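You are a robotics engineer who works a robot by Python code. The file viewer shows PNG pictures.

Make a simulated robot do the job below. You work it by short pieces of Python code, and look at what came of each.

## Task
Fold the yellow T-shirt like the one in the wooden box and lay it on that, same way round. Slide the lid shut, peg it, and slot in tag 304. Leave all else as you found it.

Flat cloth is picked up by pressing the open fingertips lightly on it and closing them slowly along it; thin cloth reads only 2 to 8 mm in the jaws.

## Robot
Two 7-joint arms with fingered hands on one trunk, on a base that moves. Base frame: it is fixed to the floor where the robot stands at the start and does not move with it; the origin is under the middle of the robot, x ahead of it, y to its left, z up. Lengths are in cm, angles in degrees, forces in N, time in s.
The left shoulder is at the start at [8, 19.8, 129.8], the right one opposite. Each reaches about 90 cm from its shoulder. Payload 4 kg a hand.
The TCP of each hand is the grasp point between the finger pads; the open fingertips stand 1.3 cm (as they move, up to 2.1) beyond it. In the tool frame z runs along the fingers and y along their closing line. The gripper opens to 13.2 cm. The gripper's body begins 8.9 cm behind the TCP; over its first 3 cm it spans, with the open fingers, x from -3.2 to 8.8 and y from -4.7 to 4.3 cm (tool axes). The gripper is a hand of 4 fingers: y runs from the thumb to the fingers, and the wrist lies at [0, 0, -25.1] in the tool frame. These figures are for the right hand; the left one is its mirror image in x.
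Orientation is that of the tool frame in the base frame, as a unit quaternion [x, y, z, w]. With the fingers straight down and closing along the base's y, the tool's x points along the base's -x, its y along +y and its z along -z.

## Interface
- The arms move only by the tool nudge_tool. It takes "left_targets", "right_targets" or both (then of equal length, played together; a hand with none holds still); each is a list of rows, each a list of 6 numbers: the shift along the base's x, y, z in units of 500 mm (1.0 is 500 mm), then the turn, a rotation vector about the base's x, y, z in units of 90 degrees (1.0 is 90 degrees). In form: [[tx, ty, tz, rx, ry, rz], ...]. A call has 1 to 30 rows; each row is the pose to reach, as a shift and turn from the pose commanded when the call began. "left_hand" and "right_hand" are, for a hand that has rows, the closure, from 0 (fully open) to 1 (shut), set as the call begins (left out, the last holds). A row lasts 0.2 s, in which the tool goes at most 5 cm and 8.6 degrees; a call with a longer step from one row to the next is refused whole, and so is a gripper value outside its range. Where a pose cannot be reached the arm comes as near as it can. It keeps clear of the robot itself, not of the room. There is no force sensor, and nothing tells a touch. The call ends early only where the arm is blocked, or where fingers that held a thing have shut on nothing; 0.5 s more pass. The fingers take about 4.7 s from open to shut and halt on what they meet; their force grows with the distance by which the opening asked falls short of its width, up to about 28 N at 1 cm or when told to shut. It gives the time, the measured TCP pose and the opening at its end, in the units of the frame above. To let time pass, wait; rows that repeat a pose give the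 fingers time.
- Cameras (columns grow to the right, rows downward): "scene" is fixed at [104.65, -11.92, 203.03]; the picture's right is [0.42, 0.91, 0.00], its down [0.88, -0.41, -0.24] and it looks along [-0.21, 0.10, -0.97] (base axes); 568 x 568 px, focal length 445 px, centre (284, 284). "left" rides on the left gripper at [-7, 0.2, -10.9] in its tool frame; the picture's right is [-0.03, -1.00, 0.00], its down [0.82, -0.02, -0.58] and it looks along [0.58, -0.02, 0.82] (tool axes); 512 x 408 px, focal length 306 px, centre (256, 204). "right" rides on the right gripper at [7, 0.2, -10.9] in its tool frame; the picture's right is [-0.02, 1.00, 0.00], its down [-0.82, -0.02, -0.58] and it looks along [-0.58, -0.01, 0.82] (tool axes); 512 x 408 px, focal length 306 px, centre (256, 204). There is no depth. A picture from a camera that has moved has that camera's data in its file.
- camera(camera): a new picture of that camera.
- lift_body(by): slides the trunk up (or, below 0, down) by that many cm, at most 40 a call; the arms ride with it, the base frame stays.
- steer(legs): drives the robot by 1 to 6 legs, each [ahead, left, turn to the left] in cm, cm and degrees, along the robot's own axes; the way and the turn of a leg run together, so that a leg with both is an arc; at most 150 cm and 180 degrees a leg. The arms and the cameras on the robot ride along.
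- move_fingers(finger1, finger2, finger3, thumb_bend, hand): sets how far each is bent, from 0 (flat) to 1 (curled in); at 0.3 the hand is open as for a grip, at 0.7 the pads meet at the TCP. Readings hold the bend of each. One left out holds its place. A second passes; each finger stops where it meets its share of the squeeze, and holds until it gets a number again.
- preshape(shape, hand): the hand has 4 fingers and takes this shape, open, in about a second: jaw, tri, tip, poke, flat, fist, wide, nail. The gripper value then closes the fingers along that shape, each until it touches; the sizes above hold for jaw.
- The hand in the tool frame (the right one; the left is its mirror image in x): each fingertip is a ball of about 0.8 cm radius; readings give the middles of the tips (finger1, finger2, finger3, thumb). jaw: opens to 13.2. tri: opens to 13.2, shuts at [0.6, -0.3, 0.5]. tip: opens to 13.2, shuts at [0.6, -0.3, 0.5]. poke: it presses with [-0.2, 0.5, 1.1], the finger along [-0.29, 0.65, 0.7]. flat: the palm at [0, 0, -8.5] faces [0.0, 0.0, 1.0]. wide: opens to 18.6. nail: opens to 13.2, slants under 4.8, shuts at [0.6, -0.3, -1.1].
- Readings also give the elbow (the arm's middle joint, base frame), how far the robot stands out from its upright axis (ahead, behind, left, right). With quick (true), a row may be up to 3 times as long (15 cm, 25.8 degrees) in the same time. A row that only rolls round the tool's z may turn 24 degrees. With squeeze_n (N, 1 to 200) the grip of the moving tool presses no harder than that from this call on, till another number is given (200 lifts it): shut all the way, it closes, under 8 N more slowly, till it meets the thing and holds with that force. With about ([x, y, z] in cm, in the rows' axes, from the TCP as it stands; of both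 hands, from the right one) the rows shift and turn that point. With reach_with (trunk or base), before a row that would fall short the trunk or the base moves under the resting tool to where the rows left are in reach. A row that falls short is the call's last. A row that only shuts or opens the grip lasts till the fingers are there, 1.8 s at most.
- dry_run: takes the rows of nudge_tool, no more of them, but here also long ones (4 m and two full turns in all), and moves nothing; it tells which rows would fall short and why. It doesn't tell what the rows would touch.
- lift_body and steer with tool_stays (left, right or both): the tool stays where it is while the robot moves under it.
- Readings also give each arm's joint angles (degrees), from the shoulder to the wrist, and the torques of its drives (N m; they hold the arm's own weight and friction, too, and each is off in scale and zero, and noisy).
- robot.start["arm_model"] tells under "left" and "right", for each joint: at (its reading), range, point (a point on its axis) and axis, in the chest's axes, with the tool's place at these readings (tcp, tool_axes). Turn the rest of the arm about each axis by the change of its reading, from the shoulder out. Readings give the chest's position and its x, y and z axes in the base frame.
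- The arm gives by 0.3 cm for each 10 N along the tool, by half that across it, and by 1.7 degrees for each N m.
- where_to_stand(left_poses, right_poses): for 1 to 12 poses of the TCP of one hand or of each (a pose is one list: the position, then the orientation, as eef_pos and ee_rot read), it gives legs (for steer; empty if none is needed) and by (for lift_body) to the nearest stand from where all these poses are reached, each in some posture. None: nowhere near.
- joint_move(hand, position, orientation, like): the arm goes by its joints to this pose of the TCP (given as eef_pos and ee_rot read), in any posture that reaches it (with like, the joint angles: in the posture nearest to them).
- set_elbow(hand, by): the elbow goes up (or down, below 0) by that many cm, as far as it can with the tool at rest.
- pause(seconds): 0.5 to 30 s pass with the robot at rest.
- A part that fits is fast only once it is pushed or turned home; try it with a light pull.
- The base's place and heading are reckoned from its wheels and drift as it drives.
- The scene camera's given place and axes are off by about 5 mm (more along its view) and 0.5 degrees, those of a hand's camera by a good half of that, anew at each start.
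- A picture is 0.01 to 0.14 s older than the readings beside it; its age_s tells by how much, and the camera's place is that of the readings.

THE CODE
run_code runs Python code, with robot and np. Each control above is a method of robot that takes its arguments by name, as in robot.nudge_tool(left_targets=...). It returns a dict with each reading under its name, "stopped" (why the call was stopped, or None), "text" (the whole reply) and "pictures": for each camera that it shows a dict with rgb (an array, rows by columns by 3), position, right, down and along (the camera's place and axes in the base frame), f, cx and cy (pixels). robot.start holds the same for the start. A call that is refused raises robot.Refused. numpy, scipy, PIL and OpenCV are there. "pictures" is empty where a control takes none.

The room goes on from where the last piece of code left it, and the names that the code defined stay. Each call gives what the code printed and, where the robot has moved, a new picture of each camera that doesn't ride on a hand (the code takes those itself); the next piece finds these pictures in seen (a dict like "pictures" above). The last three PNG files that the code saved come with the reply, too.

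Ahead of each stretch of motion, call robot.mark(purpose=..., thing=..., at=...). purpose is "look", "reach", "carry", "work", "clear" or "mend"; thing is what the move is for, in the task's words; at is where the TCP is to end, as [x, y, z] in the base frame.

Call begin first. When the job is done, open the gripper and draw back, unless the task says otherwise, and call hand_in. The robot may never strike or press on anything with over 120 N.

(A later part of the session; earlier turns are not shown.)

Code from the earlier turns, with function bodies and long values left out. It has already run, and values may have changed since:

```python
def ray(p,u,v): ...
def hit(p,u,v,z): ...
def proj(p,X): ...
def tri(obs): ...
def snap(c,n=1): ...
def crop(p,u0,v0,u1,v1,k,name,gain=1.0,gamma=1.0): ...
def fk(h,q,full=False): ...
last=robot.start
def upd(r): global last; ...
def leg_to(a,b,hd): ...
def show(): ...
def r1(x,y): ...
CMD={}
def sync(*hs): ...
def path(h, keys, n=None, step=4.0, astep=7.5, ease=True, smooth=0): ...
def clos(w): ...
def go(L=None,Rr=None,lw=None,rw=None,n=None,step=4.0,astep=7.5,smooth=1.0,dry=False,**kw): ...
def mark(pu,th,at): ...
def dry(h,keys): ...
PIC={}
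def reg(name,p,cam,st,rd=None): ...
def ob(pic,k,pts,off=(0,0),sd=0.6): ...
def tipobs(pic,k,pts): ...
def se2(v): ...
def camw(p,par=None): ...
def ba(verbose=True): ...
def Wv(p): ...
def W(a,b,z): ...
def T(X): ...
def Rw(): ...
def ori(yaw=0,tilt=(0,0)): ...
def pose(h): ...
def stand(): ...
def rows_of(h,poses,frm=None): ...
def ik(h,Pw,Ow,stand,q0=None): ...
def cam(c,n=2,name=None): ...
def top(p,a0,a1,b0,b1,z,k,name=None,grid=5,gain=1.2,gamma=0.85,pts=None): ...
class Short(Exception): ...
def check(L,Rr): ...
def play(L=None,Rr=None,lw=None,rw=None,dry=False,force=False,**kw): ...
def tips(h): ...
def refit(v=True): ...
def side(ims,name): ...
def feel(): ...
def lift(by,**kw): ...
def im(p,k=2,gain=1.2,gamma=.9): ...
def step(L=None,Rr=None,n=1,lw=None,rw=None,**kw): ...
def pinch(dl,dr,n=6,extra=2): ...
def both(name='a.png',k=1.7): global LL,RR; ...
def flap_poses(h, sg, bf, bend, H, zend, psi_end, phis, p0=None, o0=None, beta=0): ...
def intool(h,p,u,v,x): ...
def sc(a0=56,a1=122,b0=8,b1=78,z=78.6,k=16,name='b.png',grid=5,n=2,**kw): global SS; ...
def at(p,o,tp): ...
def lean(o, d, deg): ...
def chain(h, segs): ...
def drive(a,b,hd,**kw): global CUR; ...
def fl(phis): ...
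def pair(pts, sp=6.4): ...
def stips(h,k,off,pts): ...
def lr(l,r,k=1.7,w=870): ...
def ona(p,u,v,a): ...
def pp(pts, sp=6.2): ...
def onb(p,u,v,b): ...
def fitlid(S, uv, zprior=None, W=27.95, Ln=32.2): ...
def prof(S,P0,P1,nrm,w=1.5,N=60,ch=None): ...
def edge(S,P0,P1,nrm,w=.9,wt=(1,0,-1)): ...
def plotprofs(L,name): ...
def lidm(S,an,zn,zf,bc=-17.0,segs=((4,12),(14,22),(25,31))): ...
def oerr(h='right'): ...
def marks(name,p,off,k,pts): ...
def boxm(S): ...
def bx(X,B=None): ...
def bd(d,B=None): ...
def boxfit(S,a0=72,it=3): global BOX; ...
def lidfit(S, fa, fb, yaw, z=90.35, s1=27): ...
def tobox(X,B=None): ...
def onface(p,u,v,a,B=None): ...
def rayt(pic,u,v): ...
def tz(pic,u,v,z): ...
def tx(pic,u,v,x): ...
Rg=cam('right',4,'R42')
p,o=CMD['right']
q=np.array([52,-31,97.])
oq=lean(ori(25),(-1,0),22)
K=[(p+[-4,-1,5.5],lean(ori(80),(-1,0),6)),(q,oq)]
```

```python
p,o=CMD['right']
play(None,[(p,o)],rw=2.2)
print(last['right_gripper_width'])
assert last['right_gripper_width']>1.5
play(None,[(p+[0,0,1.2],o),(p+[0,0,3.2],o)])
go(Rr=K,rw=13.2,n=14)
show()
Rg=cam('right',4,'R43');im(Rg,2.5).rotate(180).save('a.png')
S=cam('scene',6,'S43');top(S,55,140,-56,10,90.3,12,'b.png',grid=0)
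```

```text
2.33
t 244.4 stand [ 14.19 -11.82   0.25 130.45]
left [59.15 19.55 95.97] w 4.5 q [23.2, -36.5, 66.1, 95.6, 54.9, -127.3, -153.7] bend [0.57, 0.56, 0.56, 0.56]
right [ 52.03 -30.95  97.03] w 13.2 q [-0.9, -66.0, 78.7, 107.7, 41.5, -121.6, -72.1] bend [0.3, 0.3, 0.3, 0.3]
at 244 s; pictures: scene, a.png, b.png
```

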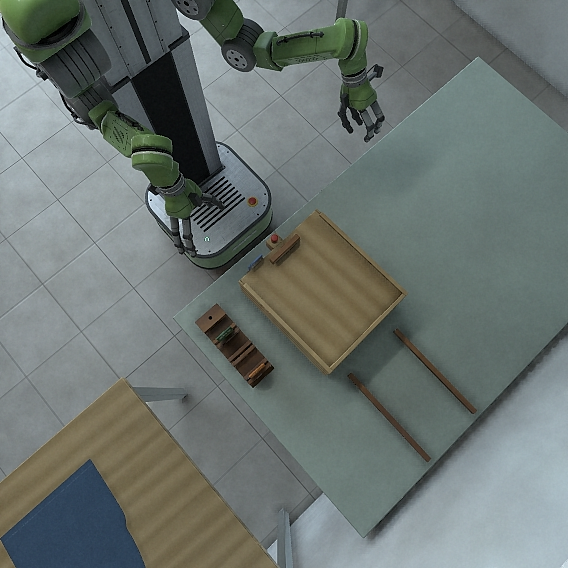

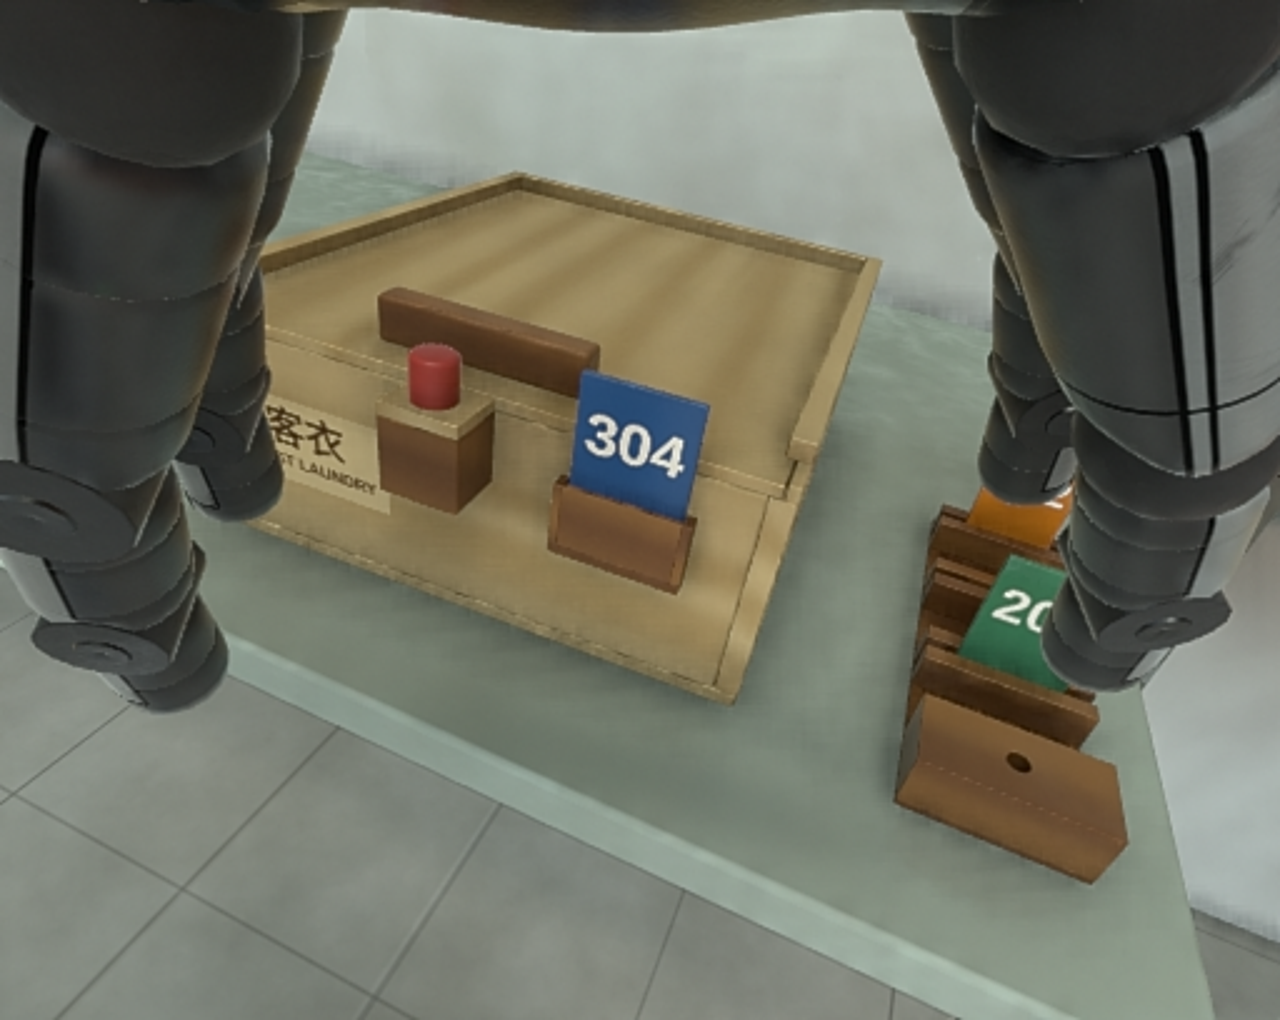

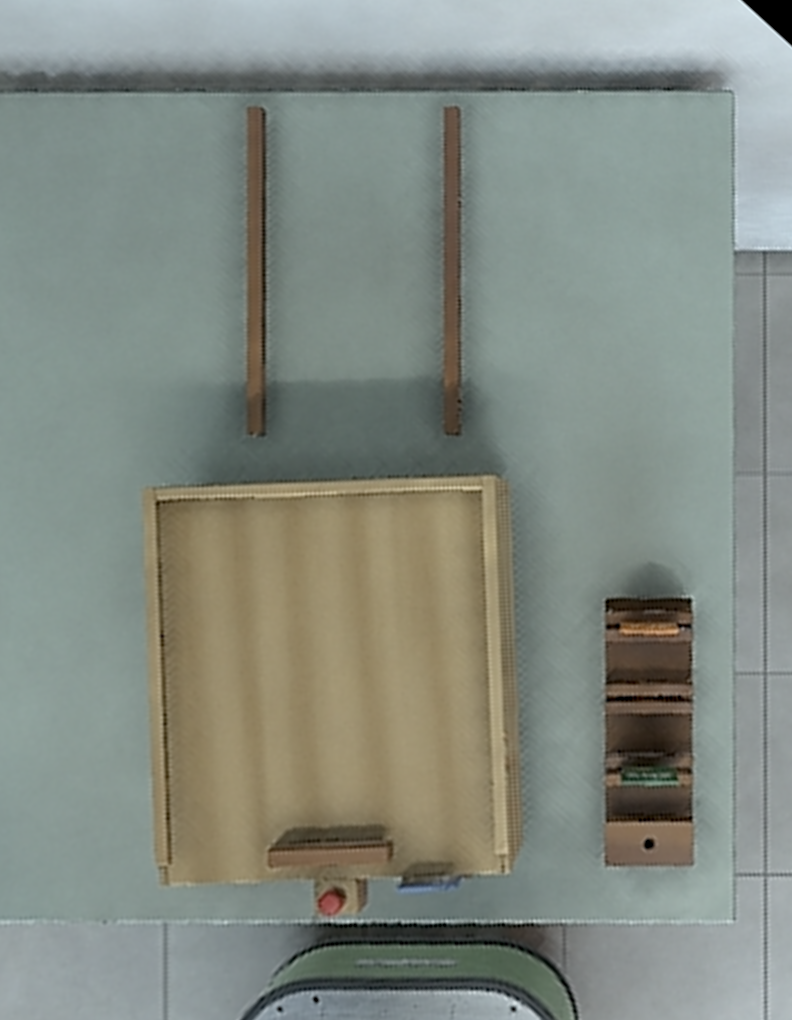

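```python
f=lambda x,y,a:onface(Rg,(1280-x)/2.5,(1020-y)/2.5,a)
print('tag top',f(582,371,65.25),f(709,405,65.25))
print('pocket top',f(553,483,64.8),f(695,527,64.8),'bottom',f(548,549,64.8),f(680,592,64.8))
S0=camw(PIC['S0'])
side([im(S0,1.4,1.15),im(S,1.4,1.15)],'a.png')
```

```text
tag top [ 65.25 -22.59  92.69] [ 65.25 -27.58  92.83]
pocket top [ 64.8  -22.06  87.71] [ 64.8  -28.17  87.85] bottom [ 64.8  -22.14  84.31] [ 64.8  -28.18  84.48]
at 244 s; pictures: a.png
```

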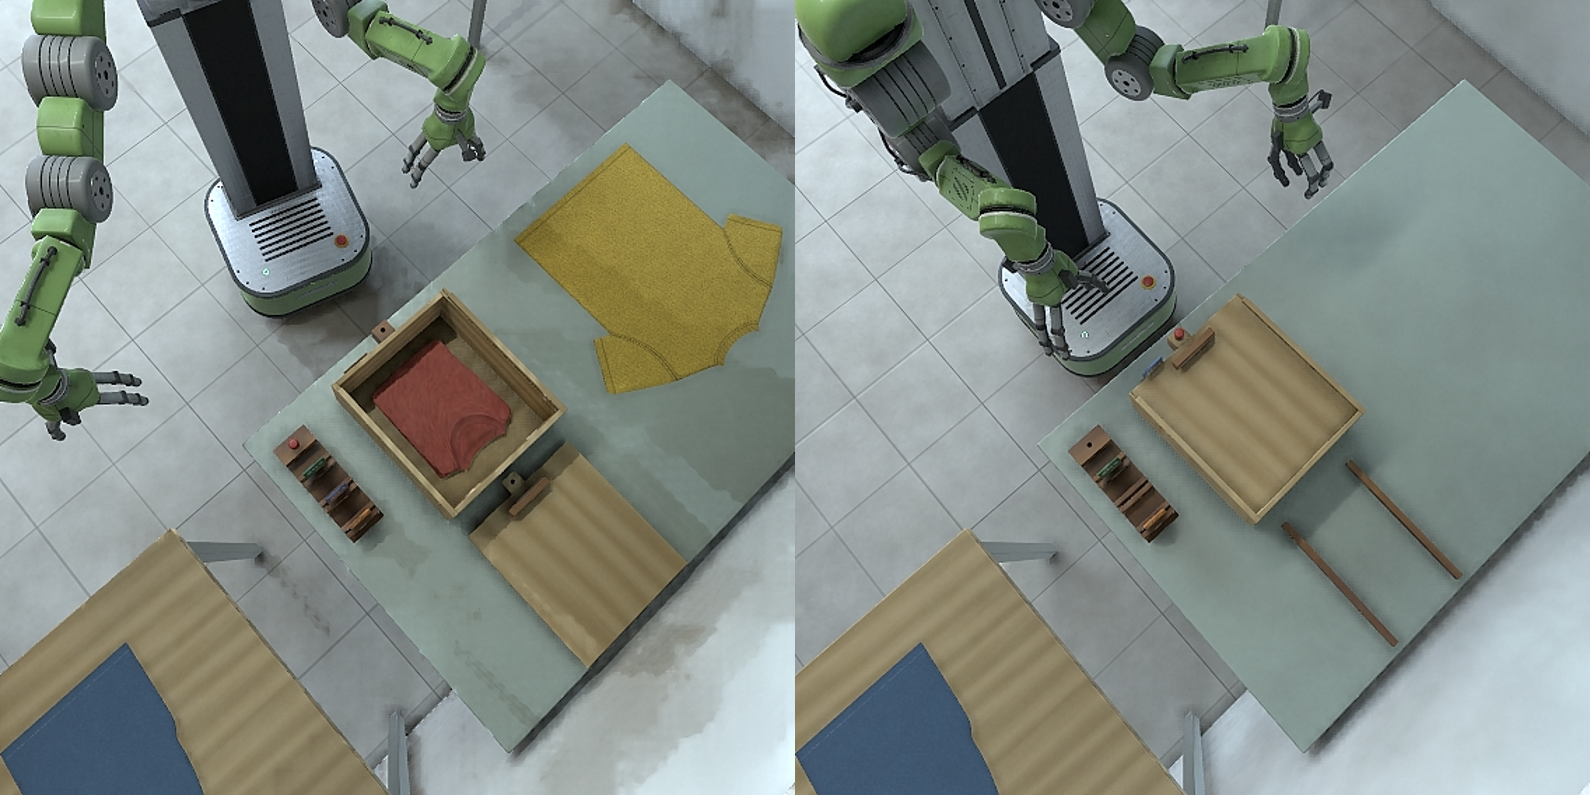

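Request:
hand_in()

```text
Handed in.
```

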